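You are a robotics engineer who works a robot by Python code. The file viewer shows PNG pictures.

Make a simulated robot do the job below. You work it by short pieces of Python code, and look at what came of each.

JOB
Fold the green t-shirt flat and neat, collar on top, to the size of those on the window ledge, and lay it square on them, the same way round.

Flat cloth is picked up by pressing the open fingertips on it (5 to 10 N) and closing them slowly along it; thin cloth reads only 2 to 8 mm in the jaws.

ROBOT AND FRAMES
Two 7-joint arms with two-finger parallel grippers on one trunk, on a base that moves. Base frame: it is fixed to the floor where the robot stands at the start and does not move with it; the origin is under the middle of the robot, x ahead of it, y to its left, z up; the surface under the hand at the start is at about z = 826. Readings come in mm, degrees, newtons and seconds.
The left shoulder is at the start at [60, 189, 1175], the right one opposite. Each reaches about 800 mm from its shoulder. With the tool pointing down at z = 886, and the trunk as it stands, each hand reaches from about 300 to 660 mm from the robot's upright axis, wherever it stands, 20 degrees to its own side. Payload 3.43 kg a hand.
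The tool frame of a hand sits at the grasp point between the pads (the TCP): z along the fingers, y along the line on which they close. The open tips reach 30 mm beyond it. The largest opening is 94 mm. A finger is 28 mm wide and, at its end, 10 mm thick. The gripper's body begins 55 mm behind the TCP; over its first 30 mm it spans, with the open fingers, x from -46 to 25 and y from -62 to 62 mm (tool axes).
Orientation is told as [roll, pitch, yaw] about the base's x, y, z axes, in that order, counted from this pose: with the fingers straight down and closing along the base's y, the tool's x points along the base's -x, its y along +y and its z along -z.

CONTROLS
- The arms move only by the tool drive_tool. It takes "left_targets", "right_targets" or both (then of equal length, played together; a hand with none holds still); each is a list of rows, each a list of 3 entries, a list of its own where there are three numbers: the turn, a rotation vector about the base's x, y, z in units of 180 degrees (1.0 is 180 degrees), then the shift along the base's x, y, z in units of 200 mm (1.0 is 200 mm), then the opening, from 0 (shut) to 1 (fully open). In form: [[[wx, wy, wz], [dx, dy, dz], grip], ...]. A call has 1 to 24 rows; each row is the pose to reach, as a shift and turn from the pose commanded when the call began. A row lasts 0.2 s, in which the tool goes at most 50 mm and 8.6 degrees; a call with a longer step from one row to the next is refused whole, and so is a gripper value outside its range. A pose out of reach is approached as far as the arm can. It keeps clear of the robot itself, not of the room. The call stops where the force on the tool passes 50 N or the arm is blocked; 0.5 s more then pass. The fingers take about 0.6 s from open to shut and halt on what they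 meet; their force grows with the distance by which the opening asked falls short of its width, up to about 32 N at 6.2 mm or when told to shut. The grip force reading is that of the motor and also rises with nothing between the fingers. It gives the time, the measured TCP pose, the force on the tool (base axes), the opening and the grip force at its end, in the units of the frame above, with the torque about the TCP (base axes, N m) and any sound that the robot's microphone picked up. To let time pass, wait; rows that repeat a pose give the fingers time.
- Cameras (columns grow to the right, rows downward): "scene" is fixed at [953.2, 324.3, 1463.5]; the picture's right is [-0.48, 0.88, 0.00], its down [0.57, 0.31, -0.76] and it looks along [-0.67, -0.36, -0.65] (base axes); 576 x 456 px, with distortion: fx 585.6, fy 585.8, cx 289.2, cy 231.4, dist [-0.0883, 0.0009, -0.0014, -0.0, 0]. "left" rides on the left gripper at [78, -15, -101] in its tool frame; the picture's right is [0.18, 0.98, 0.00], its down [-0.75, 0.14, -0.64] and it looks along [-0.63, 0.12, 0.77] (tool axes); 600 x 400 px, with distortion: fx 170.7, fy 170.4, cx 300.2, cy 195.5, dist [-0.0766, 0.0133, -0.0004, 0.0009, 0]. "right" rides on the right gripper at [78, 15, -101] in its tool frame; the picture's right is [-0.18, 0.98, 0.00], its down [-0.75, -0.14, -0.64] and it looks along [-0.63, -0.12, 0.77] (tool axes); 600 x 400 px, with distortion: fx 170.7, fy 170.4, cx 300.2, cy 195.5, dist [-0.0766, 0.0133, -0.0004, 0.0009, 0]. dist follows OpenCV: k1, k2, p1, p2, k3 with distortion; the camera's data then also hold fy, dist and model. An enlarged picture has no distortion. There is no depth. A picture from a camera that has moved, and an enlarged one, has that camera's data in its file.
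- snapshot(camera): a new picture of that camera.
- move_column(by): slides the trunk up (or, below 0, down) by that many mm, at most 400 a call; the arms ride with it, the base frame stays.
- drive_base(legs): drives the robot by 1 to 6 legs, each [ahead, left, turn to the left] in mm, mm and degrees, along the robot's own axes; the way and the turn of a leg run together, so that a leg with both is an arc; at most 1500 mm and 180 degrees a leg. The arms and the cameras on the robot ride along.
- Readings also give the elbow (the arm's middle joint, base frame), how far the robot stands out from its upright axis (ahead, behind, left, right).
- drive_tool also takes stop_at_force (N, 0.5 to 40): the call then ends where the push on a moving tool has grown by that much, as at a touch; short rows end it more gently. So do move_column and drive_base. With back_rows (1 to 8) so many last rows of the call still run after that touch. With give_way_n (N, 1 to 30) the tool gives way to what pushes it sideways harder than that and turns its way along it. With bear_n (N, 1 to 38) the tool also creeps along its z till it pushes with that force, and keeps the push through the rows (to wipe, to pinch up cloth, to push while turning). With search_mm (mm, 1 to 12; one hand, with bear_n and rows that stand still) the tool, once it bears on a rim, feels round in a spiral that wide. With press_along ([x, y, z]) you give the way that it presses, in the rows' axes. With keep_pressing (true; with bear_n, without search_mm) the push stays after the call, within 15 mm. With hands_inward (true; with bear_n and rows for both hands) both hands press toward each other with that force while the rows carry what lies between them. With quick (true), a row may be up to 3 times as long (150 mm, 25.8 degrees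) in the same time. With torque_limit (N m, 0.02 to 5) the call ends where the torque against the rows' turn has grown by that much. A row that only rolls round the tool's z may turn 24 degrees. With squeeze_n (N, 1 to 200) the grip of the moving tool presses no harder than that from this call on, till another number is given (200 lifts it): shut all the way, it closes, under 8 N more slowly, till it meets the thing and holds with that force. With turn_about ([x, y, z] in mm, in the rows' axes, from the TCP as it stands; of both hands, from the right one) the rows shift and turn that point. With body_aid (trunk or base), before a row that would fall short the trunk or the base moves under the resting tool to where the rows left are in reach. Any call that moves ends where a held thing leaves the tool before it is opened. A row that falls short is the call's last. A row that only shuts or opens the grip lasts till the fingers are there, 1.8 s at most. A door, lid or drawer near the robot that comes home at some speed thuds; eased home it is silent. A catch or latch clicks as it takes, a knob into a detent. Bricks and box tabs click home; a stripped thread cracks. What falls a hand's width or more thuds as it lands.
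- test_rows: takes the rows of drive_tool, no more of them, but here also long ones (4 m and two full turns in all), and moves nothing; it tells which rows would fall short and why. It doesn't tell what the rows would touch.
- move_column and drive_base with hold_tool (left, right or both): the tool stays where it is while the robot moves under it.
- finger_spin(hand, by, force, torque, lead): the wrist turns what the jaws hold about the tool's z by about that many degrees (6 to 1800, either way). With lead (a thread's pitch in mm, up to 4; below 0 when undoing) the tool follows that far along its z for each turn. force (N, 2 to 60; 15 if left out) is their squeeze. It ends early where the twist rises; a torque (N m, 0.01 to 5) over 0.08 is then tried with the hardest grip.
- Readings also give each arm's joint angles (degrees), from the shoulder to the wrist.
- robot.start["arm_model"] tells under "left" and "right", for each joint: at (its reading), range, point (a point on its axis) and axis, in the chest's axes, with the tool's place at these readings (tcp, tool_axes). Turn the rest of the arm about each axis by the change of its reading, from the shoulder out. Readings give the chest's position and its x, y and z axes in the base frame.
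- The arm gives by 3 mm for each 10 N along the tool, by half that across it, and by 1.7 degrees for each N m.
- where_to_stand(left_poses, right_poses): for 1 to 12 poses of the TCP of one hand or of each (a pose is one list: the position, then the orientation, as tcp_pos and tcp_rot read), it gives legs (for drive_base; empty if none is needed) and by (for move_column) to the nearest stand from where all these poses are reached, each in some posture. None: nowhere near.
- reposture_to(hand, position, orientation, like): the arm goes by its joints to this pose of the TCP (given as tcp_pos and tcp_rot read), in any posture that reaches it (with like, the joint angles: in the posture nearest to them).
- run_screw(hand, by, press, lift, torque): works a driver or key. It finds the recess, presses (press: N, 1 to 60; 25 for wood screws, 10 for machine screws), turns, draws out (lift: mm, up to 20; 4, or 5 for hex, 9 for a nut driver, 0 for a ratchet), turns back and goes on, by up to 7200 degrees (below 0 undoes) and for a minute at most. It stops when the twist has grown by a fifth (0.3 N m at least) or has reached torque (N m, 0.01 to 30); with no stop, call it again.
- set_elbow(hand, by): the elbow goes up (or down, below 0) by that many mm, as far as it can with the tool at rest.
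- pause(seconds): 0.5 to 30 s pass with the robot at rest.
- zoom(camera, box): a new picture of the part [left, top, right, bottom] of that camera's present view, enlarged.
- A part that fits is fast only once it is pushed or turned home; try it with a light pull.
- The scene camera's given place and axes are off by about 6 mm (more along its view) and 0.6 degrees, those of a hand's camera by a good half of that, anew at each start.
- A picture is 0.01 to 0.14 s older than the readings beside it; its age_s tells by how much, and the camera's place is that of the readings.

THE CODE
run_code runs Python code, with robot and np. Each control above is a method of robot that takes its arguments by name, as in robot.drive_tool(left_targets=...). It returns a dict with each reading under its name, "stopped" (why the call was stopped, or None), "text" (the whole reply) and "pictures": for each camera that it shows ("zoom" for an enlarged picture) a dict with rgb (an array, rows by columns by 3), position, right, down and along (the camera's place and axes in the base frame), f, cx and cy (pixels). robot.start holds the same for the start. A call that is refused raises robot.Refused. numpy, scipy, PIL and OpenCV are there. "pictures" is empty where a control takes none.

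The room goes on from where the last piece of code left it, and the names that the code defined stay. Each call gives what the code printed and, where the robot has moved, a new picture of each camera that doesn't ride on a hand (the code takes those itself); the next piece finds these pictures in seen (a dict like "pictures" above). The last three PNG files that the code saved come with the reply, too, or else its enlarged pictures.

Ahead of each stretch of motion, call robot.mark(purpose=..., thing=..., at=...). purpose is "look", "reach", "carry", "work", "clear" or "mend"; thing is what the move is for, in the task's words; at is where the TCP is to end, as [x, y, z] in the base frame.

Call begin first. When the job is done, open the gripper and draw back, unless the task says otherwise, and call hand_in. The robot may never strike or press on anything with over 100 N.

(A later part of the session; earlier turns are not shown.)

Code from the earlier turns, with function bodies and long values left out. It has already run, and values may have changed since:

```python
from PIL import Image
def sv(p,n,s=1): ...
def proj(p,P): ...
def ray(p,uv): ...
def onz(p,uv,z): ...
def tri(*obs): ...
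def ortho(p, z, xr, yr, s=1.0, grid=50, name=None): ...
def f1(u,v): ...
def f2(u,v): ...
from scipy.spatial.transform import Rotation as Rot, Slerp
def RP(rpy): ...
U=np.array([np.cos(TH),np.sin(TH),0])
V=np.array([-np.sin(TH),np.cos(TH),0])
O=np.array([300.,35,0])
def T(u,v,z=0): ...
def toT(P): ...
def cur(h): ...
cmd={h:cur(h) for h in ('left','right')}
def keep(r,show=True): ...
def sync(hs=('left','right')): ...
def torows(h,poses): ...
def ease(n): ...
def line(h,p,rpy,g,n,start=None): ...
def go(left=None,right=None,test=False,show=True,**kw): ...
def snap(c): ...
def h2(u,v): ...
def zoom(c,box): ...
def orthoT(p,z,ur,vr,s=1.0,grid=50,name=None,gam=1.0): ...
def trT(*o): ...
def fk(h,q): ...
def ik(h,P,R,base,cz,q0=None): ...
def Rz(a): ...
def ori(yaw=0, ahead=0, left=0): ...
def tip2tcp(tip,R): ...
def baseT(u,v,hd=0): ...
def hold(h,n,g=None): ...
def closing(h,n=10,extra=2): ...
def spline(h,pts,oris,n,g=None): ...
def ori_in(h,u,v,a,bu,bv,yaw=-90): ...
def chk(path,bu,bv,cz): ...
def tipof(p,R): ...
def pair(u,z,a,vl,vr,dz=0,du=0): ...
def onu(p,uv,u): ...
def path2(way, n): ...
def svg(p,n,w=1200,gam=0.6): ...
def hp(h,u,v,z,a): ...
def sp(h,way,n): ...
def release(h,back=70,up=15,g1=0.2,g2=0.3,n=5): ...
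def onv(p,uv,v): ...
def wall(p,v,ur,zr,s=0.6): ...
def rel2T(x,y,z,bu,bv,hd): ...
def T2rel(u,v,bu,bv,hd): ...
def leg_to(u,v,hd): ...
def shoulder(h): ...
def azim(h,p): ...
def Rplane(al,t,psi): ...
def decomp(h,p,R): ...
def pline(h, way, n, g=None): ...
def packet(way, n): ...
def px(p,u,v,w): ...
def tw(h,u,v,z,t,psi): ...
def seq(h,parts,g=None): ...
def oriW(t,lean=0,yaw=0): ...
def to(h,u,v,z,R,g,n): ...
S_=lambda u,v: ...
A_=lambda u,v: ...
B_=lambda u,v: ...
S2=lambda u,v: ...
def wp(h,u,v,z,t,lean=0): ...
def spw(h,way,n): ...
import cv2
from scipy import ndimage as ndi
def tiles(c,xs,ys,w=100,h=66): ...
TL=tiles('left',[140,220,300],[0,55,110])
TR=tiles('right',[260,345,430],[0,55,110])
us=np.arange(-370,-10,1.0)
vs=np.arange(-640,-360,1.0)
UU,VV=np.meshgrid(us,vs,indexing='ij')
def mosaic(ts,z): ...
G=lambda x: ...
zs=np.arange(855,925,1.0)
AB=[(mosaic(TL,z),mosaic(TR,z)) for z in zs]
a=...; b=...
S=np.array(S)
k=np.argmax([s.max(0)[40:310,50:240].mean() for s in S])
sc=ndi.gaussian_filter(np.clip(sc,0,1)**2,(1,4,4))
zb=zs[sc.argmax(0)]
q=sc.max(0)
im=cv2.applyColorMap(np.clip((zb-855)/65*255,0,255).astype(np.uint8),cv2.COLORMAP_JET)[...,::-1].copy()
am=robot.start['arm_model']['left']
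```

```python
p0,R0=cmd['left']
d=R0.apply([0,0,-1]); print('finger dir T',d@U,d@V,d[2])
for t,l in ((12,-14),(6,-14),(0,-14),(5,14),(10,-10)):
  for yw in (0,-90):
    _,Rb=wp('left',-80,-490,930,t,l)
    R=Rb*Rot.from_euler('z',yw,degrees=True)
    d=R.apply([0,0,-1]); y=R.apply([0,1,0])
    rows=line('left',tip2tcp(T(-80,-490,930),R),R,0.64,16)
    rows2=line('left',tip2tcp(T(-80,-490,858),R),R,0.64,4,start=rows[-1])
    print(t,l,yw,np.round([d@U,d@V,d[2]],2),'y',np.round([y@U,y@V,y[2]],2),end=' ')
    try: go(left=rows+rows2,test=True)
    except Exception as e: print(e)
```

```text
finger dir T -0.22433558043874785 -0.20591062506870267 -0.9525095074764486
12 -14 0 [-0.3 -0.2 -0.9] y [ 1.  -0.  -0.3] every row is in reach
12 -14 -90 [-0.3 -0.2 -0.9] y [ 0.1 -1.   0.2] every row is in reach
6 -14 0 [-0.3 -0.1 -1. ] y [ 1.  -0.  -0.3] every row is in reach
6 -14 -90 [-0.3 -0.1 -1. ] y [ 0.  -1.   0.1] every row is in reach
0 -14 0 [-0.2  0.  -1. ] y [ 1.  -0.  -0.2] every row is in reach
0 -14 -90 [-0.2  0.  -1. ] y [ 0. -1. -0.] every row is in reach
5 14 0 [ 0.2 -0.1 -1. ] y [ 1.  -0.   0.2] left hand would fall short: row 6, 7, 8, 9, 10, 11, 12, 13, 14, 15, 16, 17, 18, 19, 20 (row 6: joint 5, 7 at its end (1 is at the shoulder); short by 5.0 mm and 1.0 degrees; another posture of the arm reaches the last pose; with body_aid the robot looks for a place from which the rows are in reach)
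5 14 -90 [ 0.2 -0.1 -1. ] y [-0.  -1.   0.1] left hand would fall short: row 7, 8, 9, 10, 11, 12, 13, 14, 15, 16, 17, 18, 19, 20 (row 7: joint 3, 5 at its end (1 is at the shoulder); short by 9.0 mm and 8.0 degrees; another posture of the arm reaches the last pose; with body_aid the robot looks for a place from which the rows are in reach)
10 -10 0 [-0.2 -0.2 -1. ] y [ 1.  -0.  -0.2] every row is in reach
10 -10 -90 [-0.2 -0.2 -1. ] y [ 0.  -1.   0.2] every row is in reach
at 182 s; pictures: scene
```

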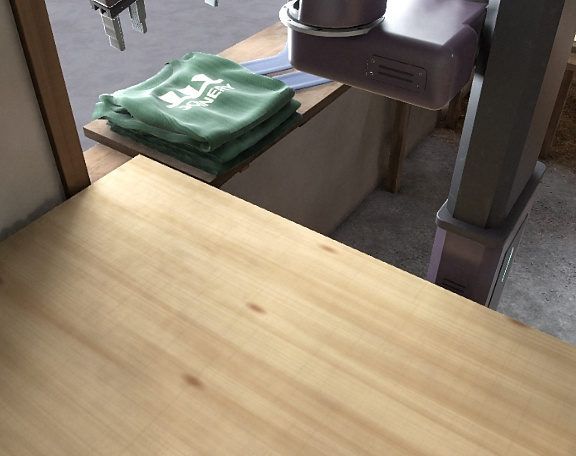

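```python
_,Rb=wp('left',-82,-488,930,0,-13)
Rp=Rb*Rot.from_euler('z',-90,degrees=True)
rows=line('left',tip2tcp(T(-82,-488,925),Rp),Rp,0.62,16)
rows2=line('left',tip2tcp(T(-82,-488,860),Rp),Rp,0.62,5,start=rows[-1])
r=go(left=rows+rows2,test=True)
assert 'every row is in reach' in r['text']
robot.mark(purpose='reach',thing='bulge on the folded green t-shirt',at=[float(x) for x in rows[-1][0]])
r=go(left=rows)
if not r['stopped']:
    robot.mark(purpose='work',thing='pat the folded green t-shirt flat',at=[float(x) for x in rows2[-1][0]])
    r=go(left=line('left',rows2[-1][0],Rp,0.62,5),stop_at_force=6)
print(toT(cur('left')[0]))
Zc=zoom('scene',[70,35,320,200]); svg(Zc,'Zc.png',1400,0.7)
```

```text
every row is in reach
t 185.3 stopped: None base [110.5, 109.0, -95.9] chest z 1307.3
  left [170.9, -441.8, 953.4] [-0.4, -12.9, 173.6] F [0.1, 0.5, 0.7] open 57.0 gf 0.1
  right [-80.1, -390.4, 1074.4] [1.5, -11.7, -96.8] F [0.2, 0.2, 0.2] open 48.1 gf 0.1
  >> ["left joints allow a turn about the tool's z of: [240.0, -100.0]", 'stops so far: 1']
t 188.1 stopped: stopped in row 4 (left hand): the force on the tool changed by as much as was asked; the commanded pose now lies on the row's line, as far along as the tool got base [110.5, 109.0, -95.9] chest z 1307.3
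  left [171.2, -442.4, 908.6] [-0.4, -12.9, 173.8] F [0.1, 1.6, 4.7] open 56.8 gf 0.1
  right [-80.1, -390.9, 1074.1] [1.5, -11.7, -96.8] F [0.3, 0.1, 0.6] open 48.1 gf 0.0
  >> ["left joints allow a turn about the tool's z of: [240.0, -100.0]", 'stops so far: 1', "stopped in row 4 (left hand): the force on the tool changed by as much as was asked; the commanded pose now lies on the row's line, as far along as the tool got"]
[ -74.8 -488.8  908.6]
at 188 s; pictures: scene, Zc.png
```

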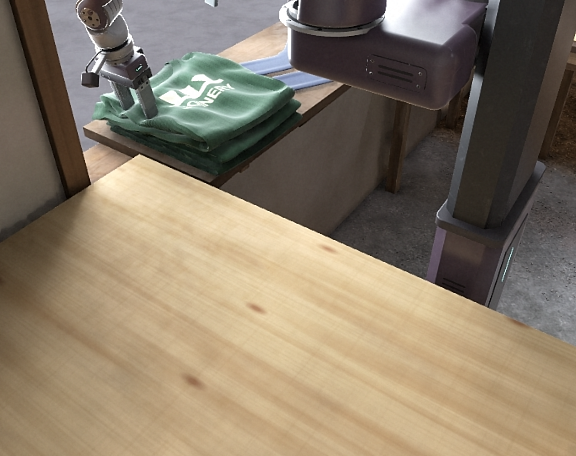

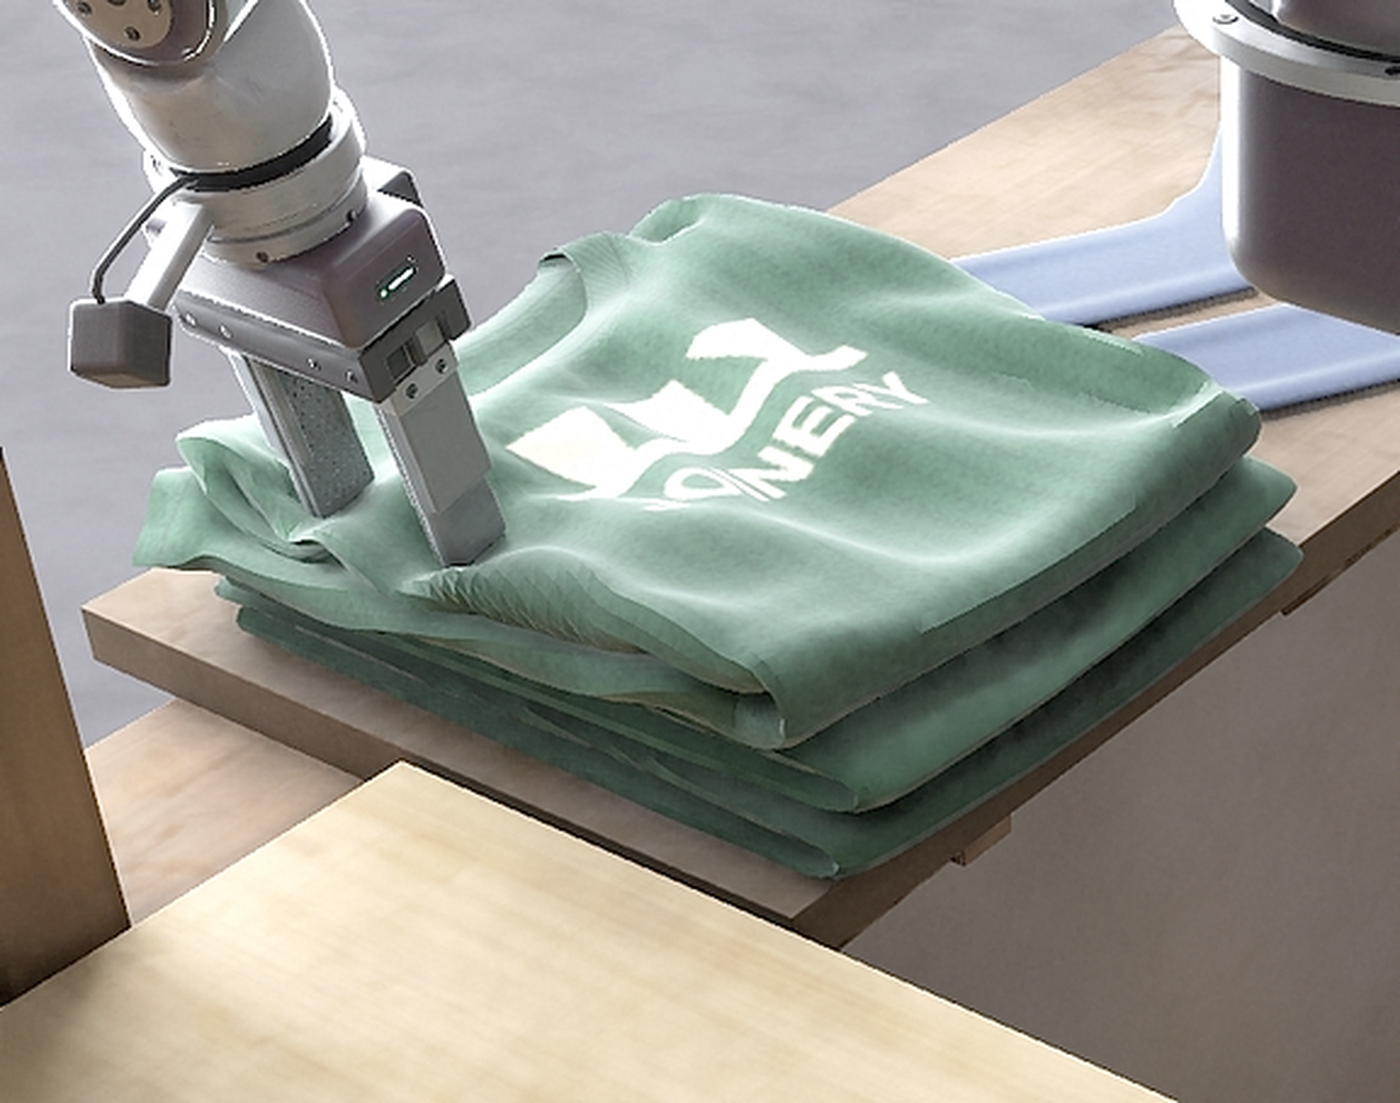

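```python
pup=tip2tcp(T(-88,-480,1030),Rp)
rows=line('left',pup,Rp,0.62,8)
r=go(left=rows,test=True)
assert 'every row is in reach' in r['text']
robot.mark(purpose='clear',thing='folded green t-shirt',at=[float(x) for x in pup])
r=go(left=rows)
Zd=zoom('scene',[70,35,320,200]); svg(Zd,'Zd.png',1400,0.7)
Lb=snap('left'); Rb_=snap('right')
orthoT(Rb_,880,(-420,60),(-700,-200),s=2.0,grid=50,name='oR.png',gam=1.0)
svg(Lb,'Lb.png',1200,0.8)
```

```text
every row is in reach
t 190.2 stopped: None base [110.5, 109.0, -95.9] chest z 1307.3
  left [165.3, -432.2, 1058.3] [0.1, -13.2, 173.8] F [-0.2, 0.8, 0.6] open 57.0 gf 0.1
  right [-80.0, -390.4, 1074.4] [1.5, -11.7, -96.8] F [0.5, 0.0, 0.4] open 48.1 gf 0.1
  >> ["left joints allow a turn about the tool's z of: [240.0, -90.0]", 'stops so far: 1']
at 190 s; pictures: scene, Zd.png, oR.png, Lb.png
```

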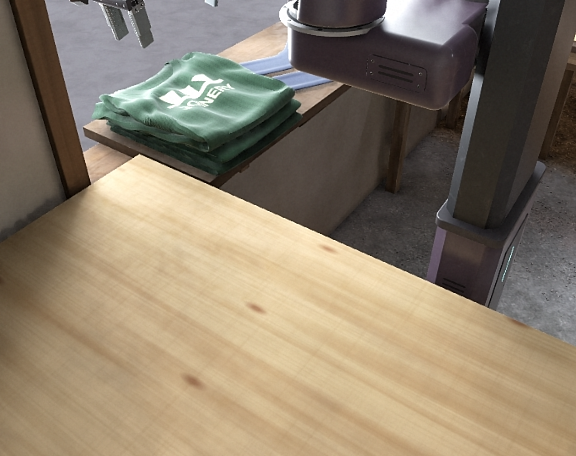

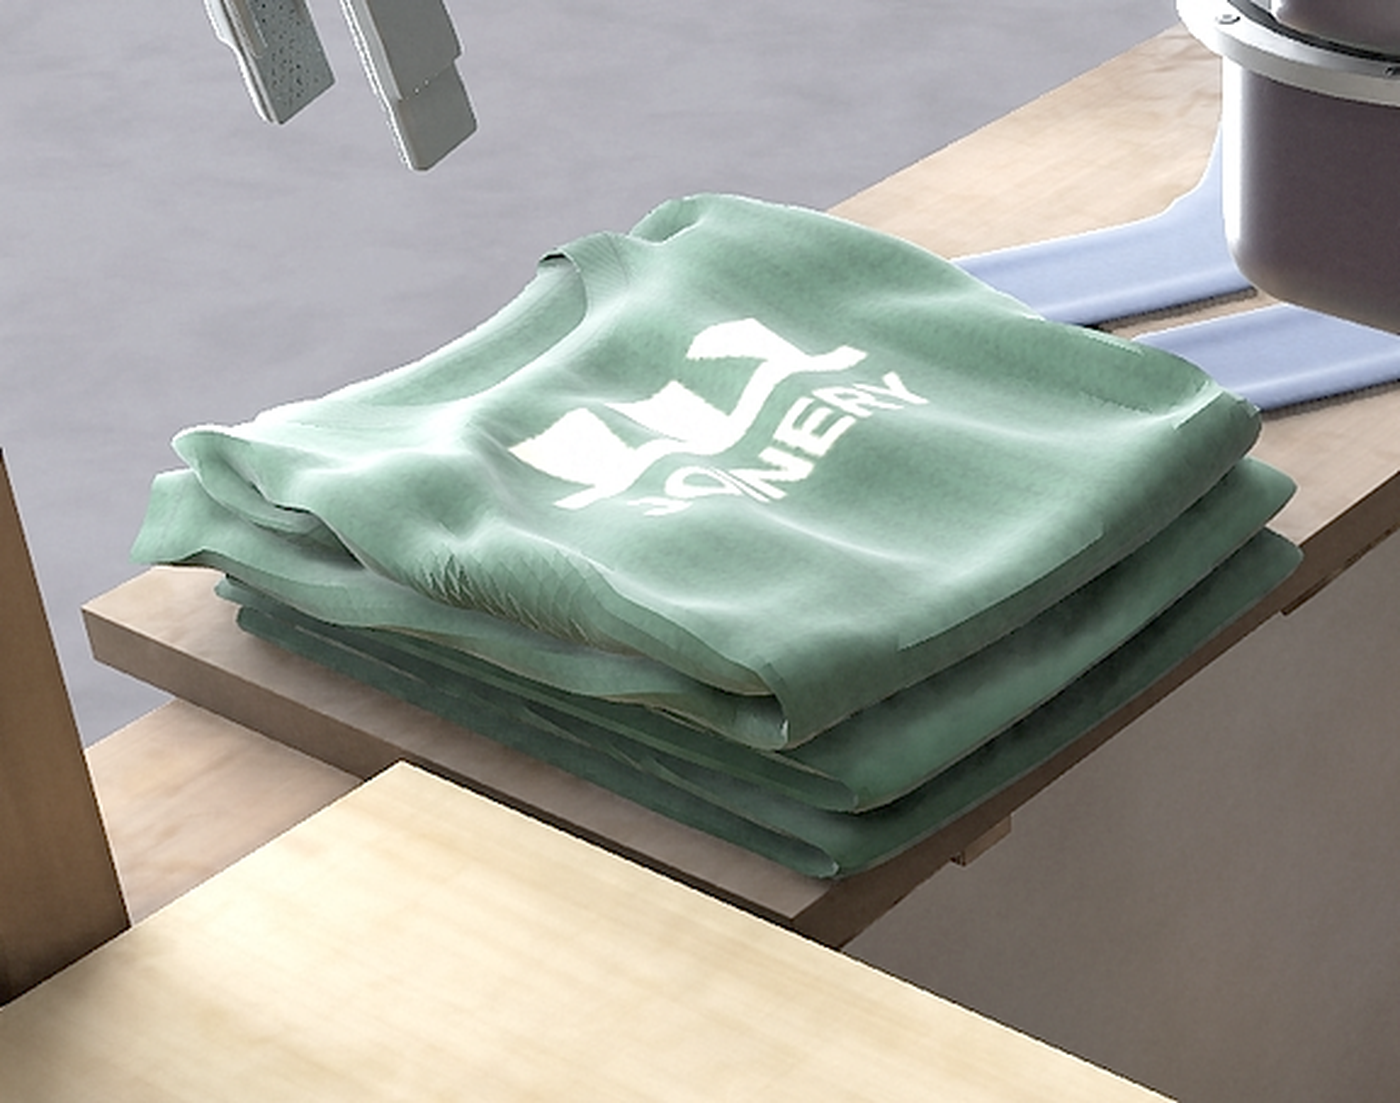

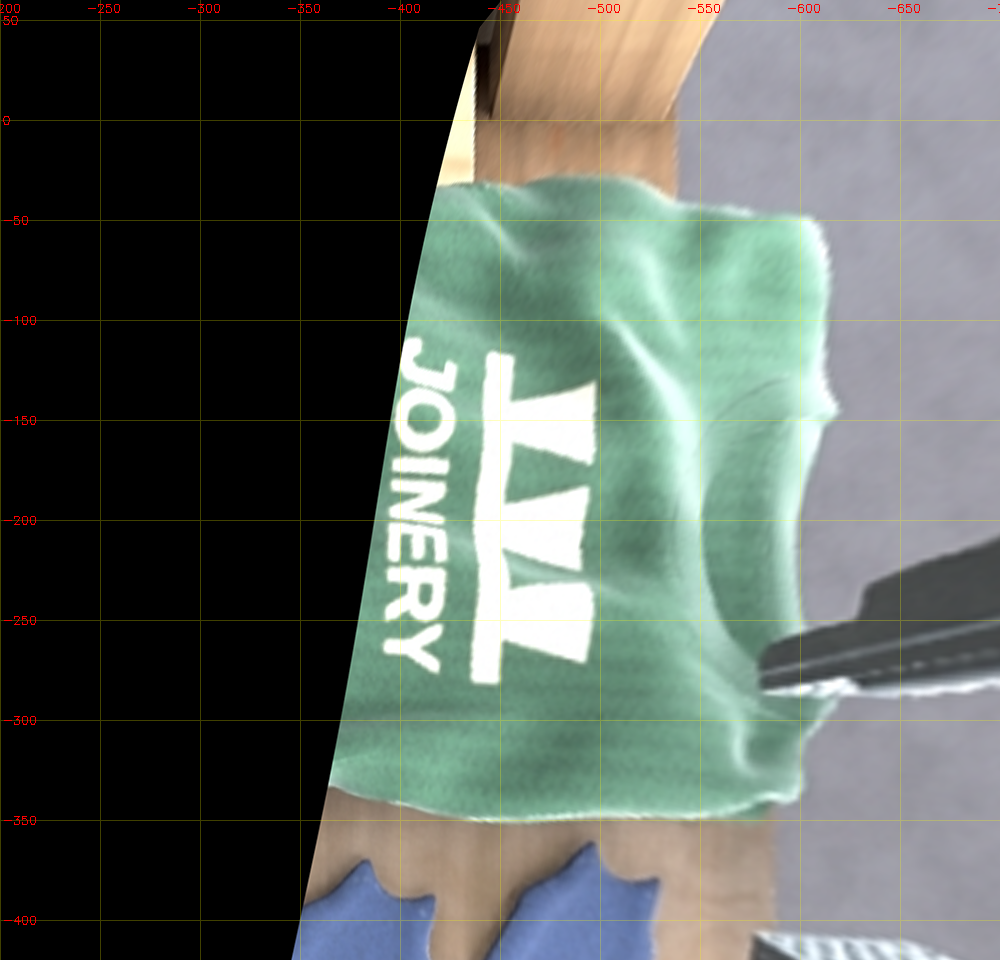

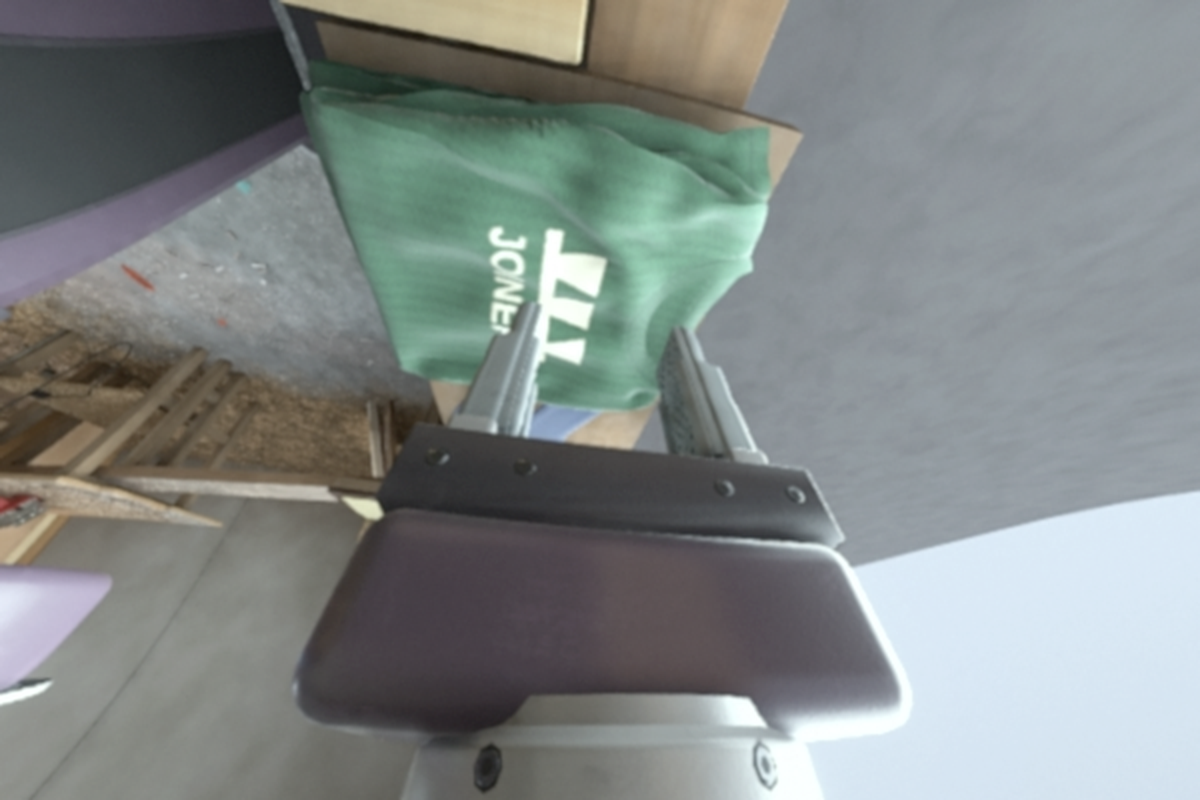

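```python
print(toT(Lb['position']))
ZL2=zoom('left',[135,10,415,215]); 
orthoT(ZL2,878,(-400,20),(-660,-220),s=2.0,grid=50,name='oL.png',gam=0.8)
TL2=tiles('left',[210,290],[35,90]); TR2=tiles('right',[345,430],[0,55,110])
us=np.arange(-200,-20,1.0); vs=np.arange(-620,-380,1.0)
UU,VV=np.meshgrid(us,vs,indexing='ij')
for p in TL2+TR2:
    g=np.log(p['rgb'].astype(np.float32).mean(2)+5); p['hp']=(cv2.GaussianBlur(g,(0,0),1.5)-cv2.GaussianBlur(g,(0,0),7))
zs=np.arange(860,920,1.0)
AB=[(mosaic(TL2,z),mosaic(TR2,z)) for z in zs]
S=[]
for dv in range(-6,7):
    sc=[]
    for (a,ma),(b,mb) in AB:
        a=np.tanh(a/0.015); b=np.roll(np.tanh(b/0.015),dv,1)
        n=(G(a*b)-G(a)*G(b))/np.sqrt((G(a*a)-G(a)**2+1e-3)*(G(b*b)-G(b)**2+1e-3)); n[~(ma&mb)]=0; sc.append(n)
    sc=np.array(sc); S.append(sc); print(dv, sc.max(0)[10:140,30:200].mean().round(3),end='; ')
S=np.array(S)
k=np.argmax([s.max(0)[10:140,30:200].mean() for s in S]); sc=S[max(k-1,0):k+2].max(0)
sc=ndi.gaussian_filter(np.clip(sc,0,1)**2,(1,4,4))
zb=zs[sc.argmax(0)]; q=sc.max(0)
print('\nv:  ',' '.join('%4d'%v for v in vs[20::15]))
for i in range(len(us)-20,0,-12):
    print('%4d'%us[i],' '.join(('%4d'%zb[i,j] if q[i,j]>0.08 else '   .') for j in range(20,len(vs),15)))
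svg(ZL2,'ZL2.png',1300,0.8)
```

```text
[  16.4 -464.7 1137.8]
-6 0.24; -5 0.248; -4 0.252; -3 0.257; -2 0.253; -1 0.253; 0 0.258; 1 0.271; 2 0.284; 3 0.302; 4 0.321; 5 0.336; 6 0.341; 
v:   -600 -585 -570 -555 -540 -525 -510 -495 -480 -465 -450 -435 -420 -405 -390
 -40    .  901  901    .    .    .    .    .    .    .    .    .    .    .    .
 -52    .    .    .    .    .    .    .    .    .    .    .    .    .    .    .
 -64    .  899    .  900    .    .    .    .    .    .    .    .    .    .    .
 -76  901  900    .  900    .    .    .    .  905    .    .    .    .    .    .
 -88  901  902    .    .    .    .    .    .  905    .    .    .    .    .    .
-100  900  902    .    .    .    .    .    .    .    .    .    .    .    .    .
-112    .    .    .    .    .    .    .    .  902    .  885  886    .    .    .
-124  892  904    .    .    .    .  872    .    .  883  885  886    .    .    .
-136  899  907  919    .    .    .    .  899  884  882  882  885  889  892    .
-148    .  912    .    .    .    .    .  888  893  882  882  882  888  865    .
-160    .  869    .    .    .    .    .  888  888  887  886  887  889  864    .
-172    .  870    .  860    .    .    .  888  888  887  886  881    .    .    .
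-184    .    .    .    .    .    .    .  884  883  880  879  878  879  879  878
-196    .    .    .    .    .    .    .    .  883  880  879  877  878  860  860
at 190 s; pictures: oL.png, ZL2.png
```

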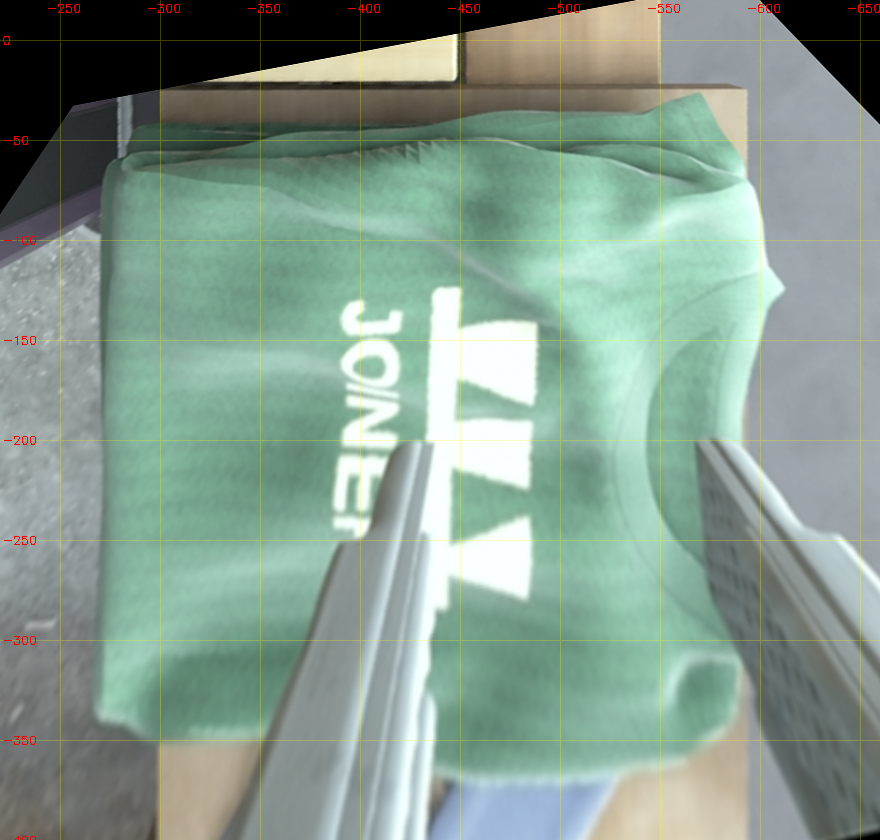

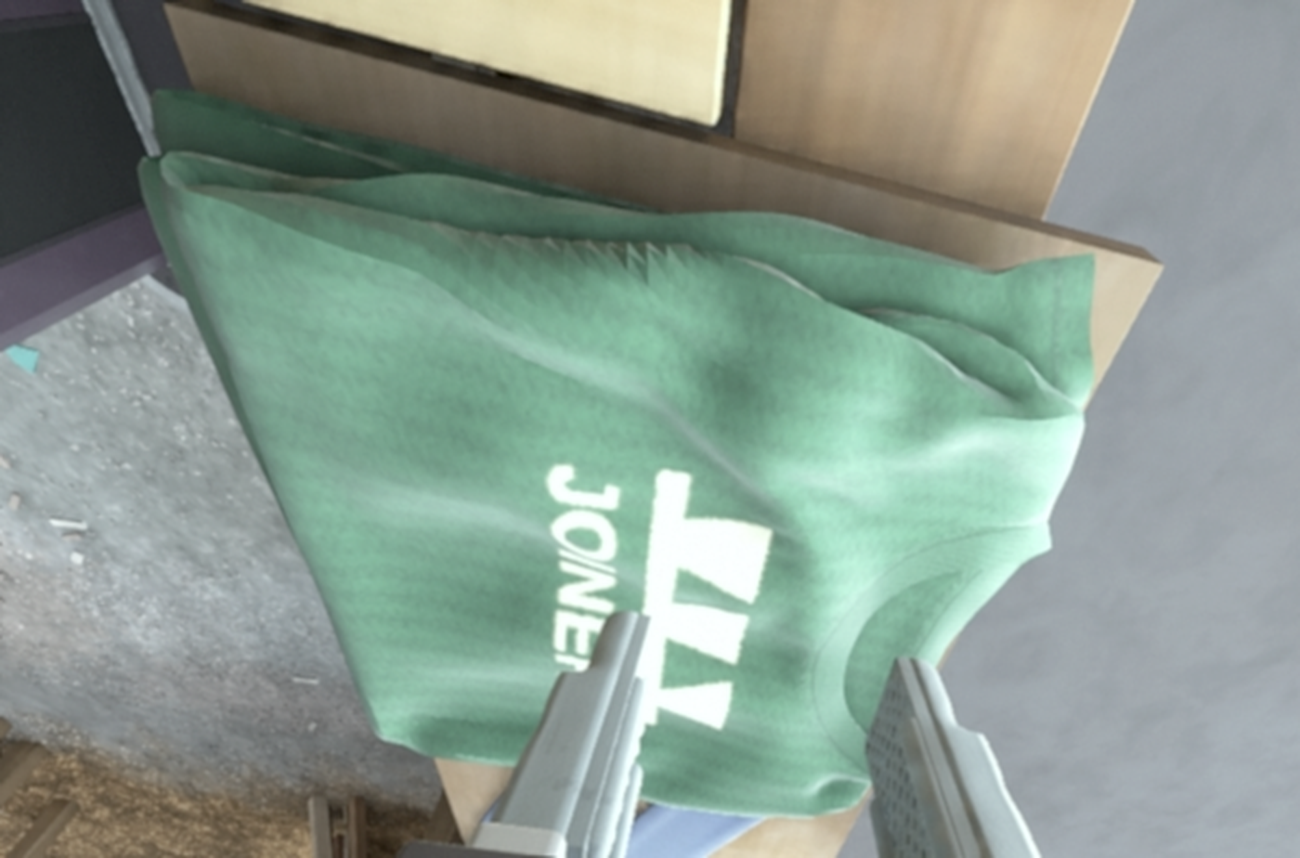

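```python
pl=cmd['left'][0]+45*V+np.array([0,0,70]); pr=cmd['right'][0]+15*V+np.array([0,0,60])
rl=line('left',pl,None,1.0,7); rr=line('right',pr,None,1.0,7)
r=go(left=rl,right=rr,test=True)
if 'fall short' not in r['text']:
    robot.mark(purpose='clear',thing='folded green t-shirt',at=[float(x) for x in pl])
    r=go(left=rl,right=rr)
    Ze=zoom('scene',[40,0,360,220]); svg(Ze,'Ze.png',1400,0.7)
```

```text
every row is in reach
t 192.2 stopped: None base [110.5, 109.0, -95.9] chest z 1307.3
  left [170.4, -388.5, 1127.9] [0.0, -13.0, 173.5] F [0.0, 0.8, 1.0] open 93.8 gf 0.1
  right [-78.7, -375.7, 1134.4] [1.5, -11.7, -96.8] F [0.5, 0.5, 0.0] open 94.0 gf 0.1
  >> ["left joints allow a turn about the tool's z of: [250.0, -90.0]", "right joints allow a turn about the tool's z of: [160.0, -180.0]", 'stops so far: 1']
at 192 s; pictures: scene, Ze.png
```

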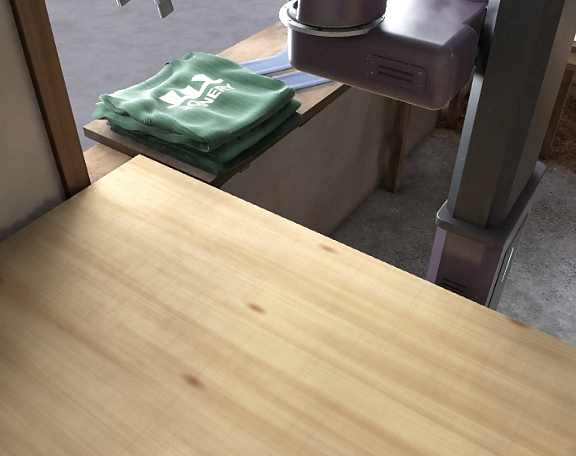

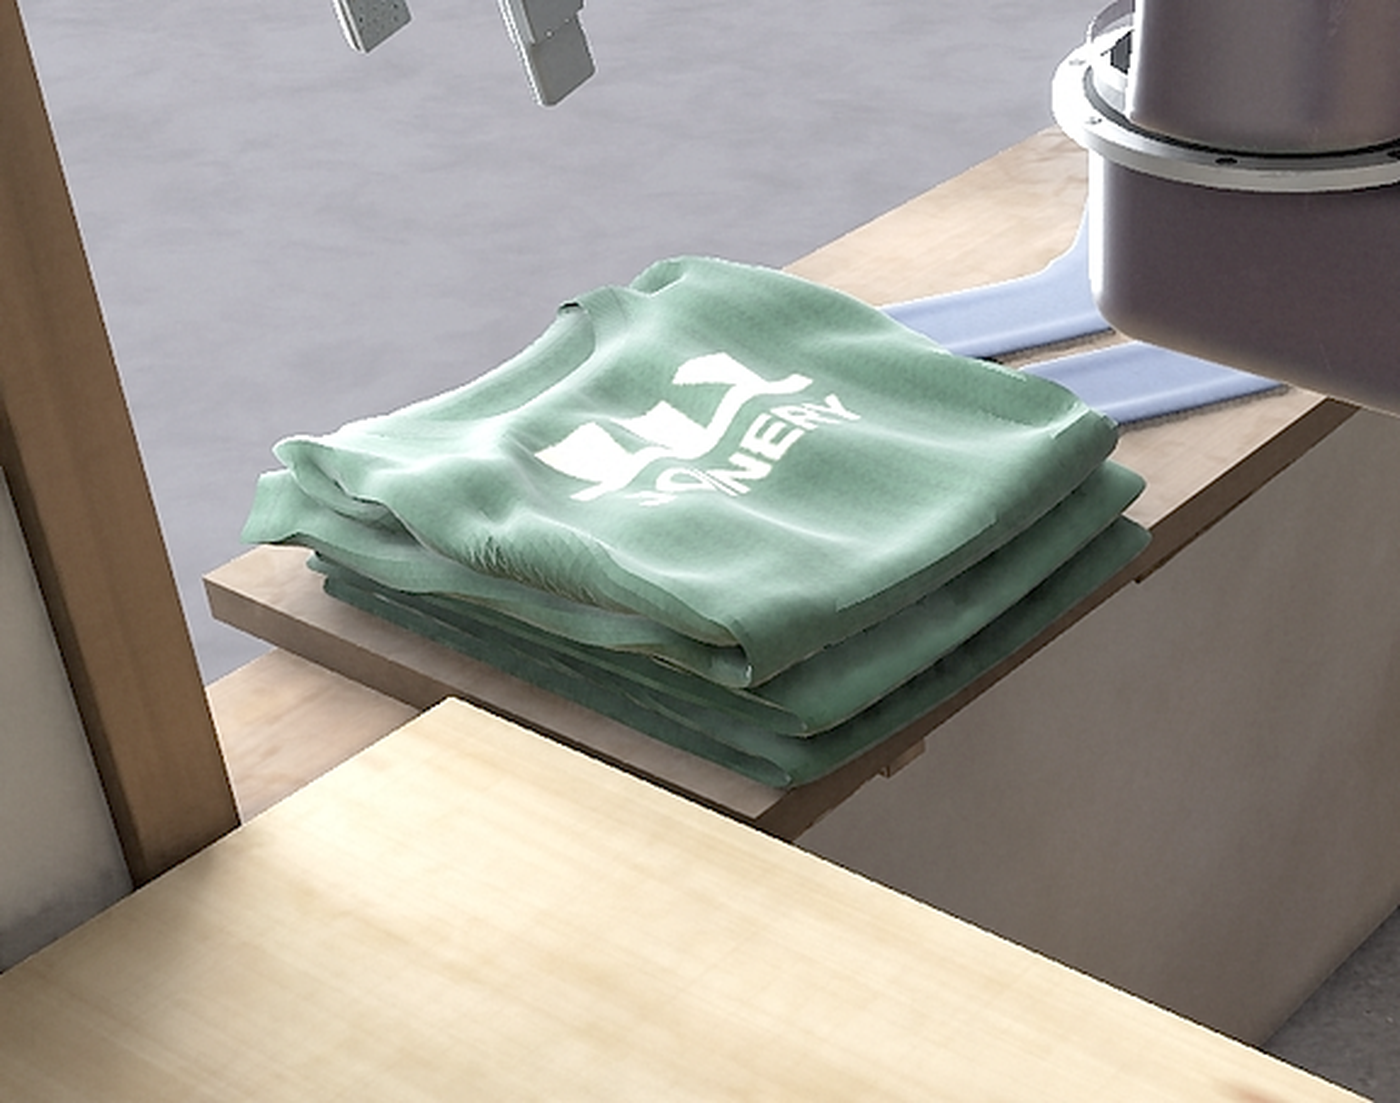

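Request:
hand_in()

```text
Handed in.
```

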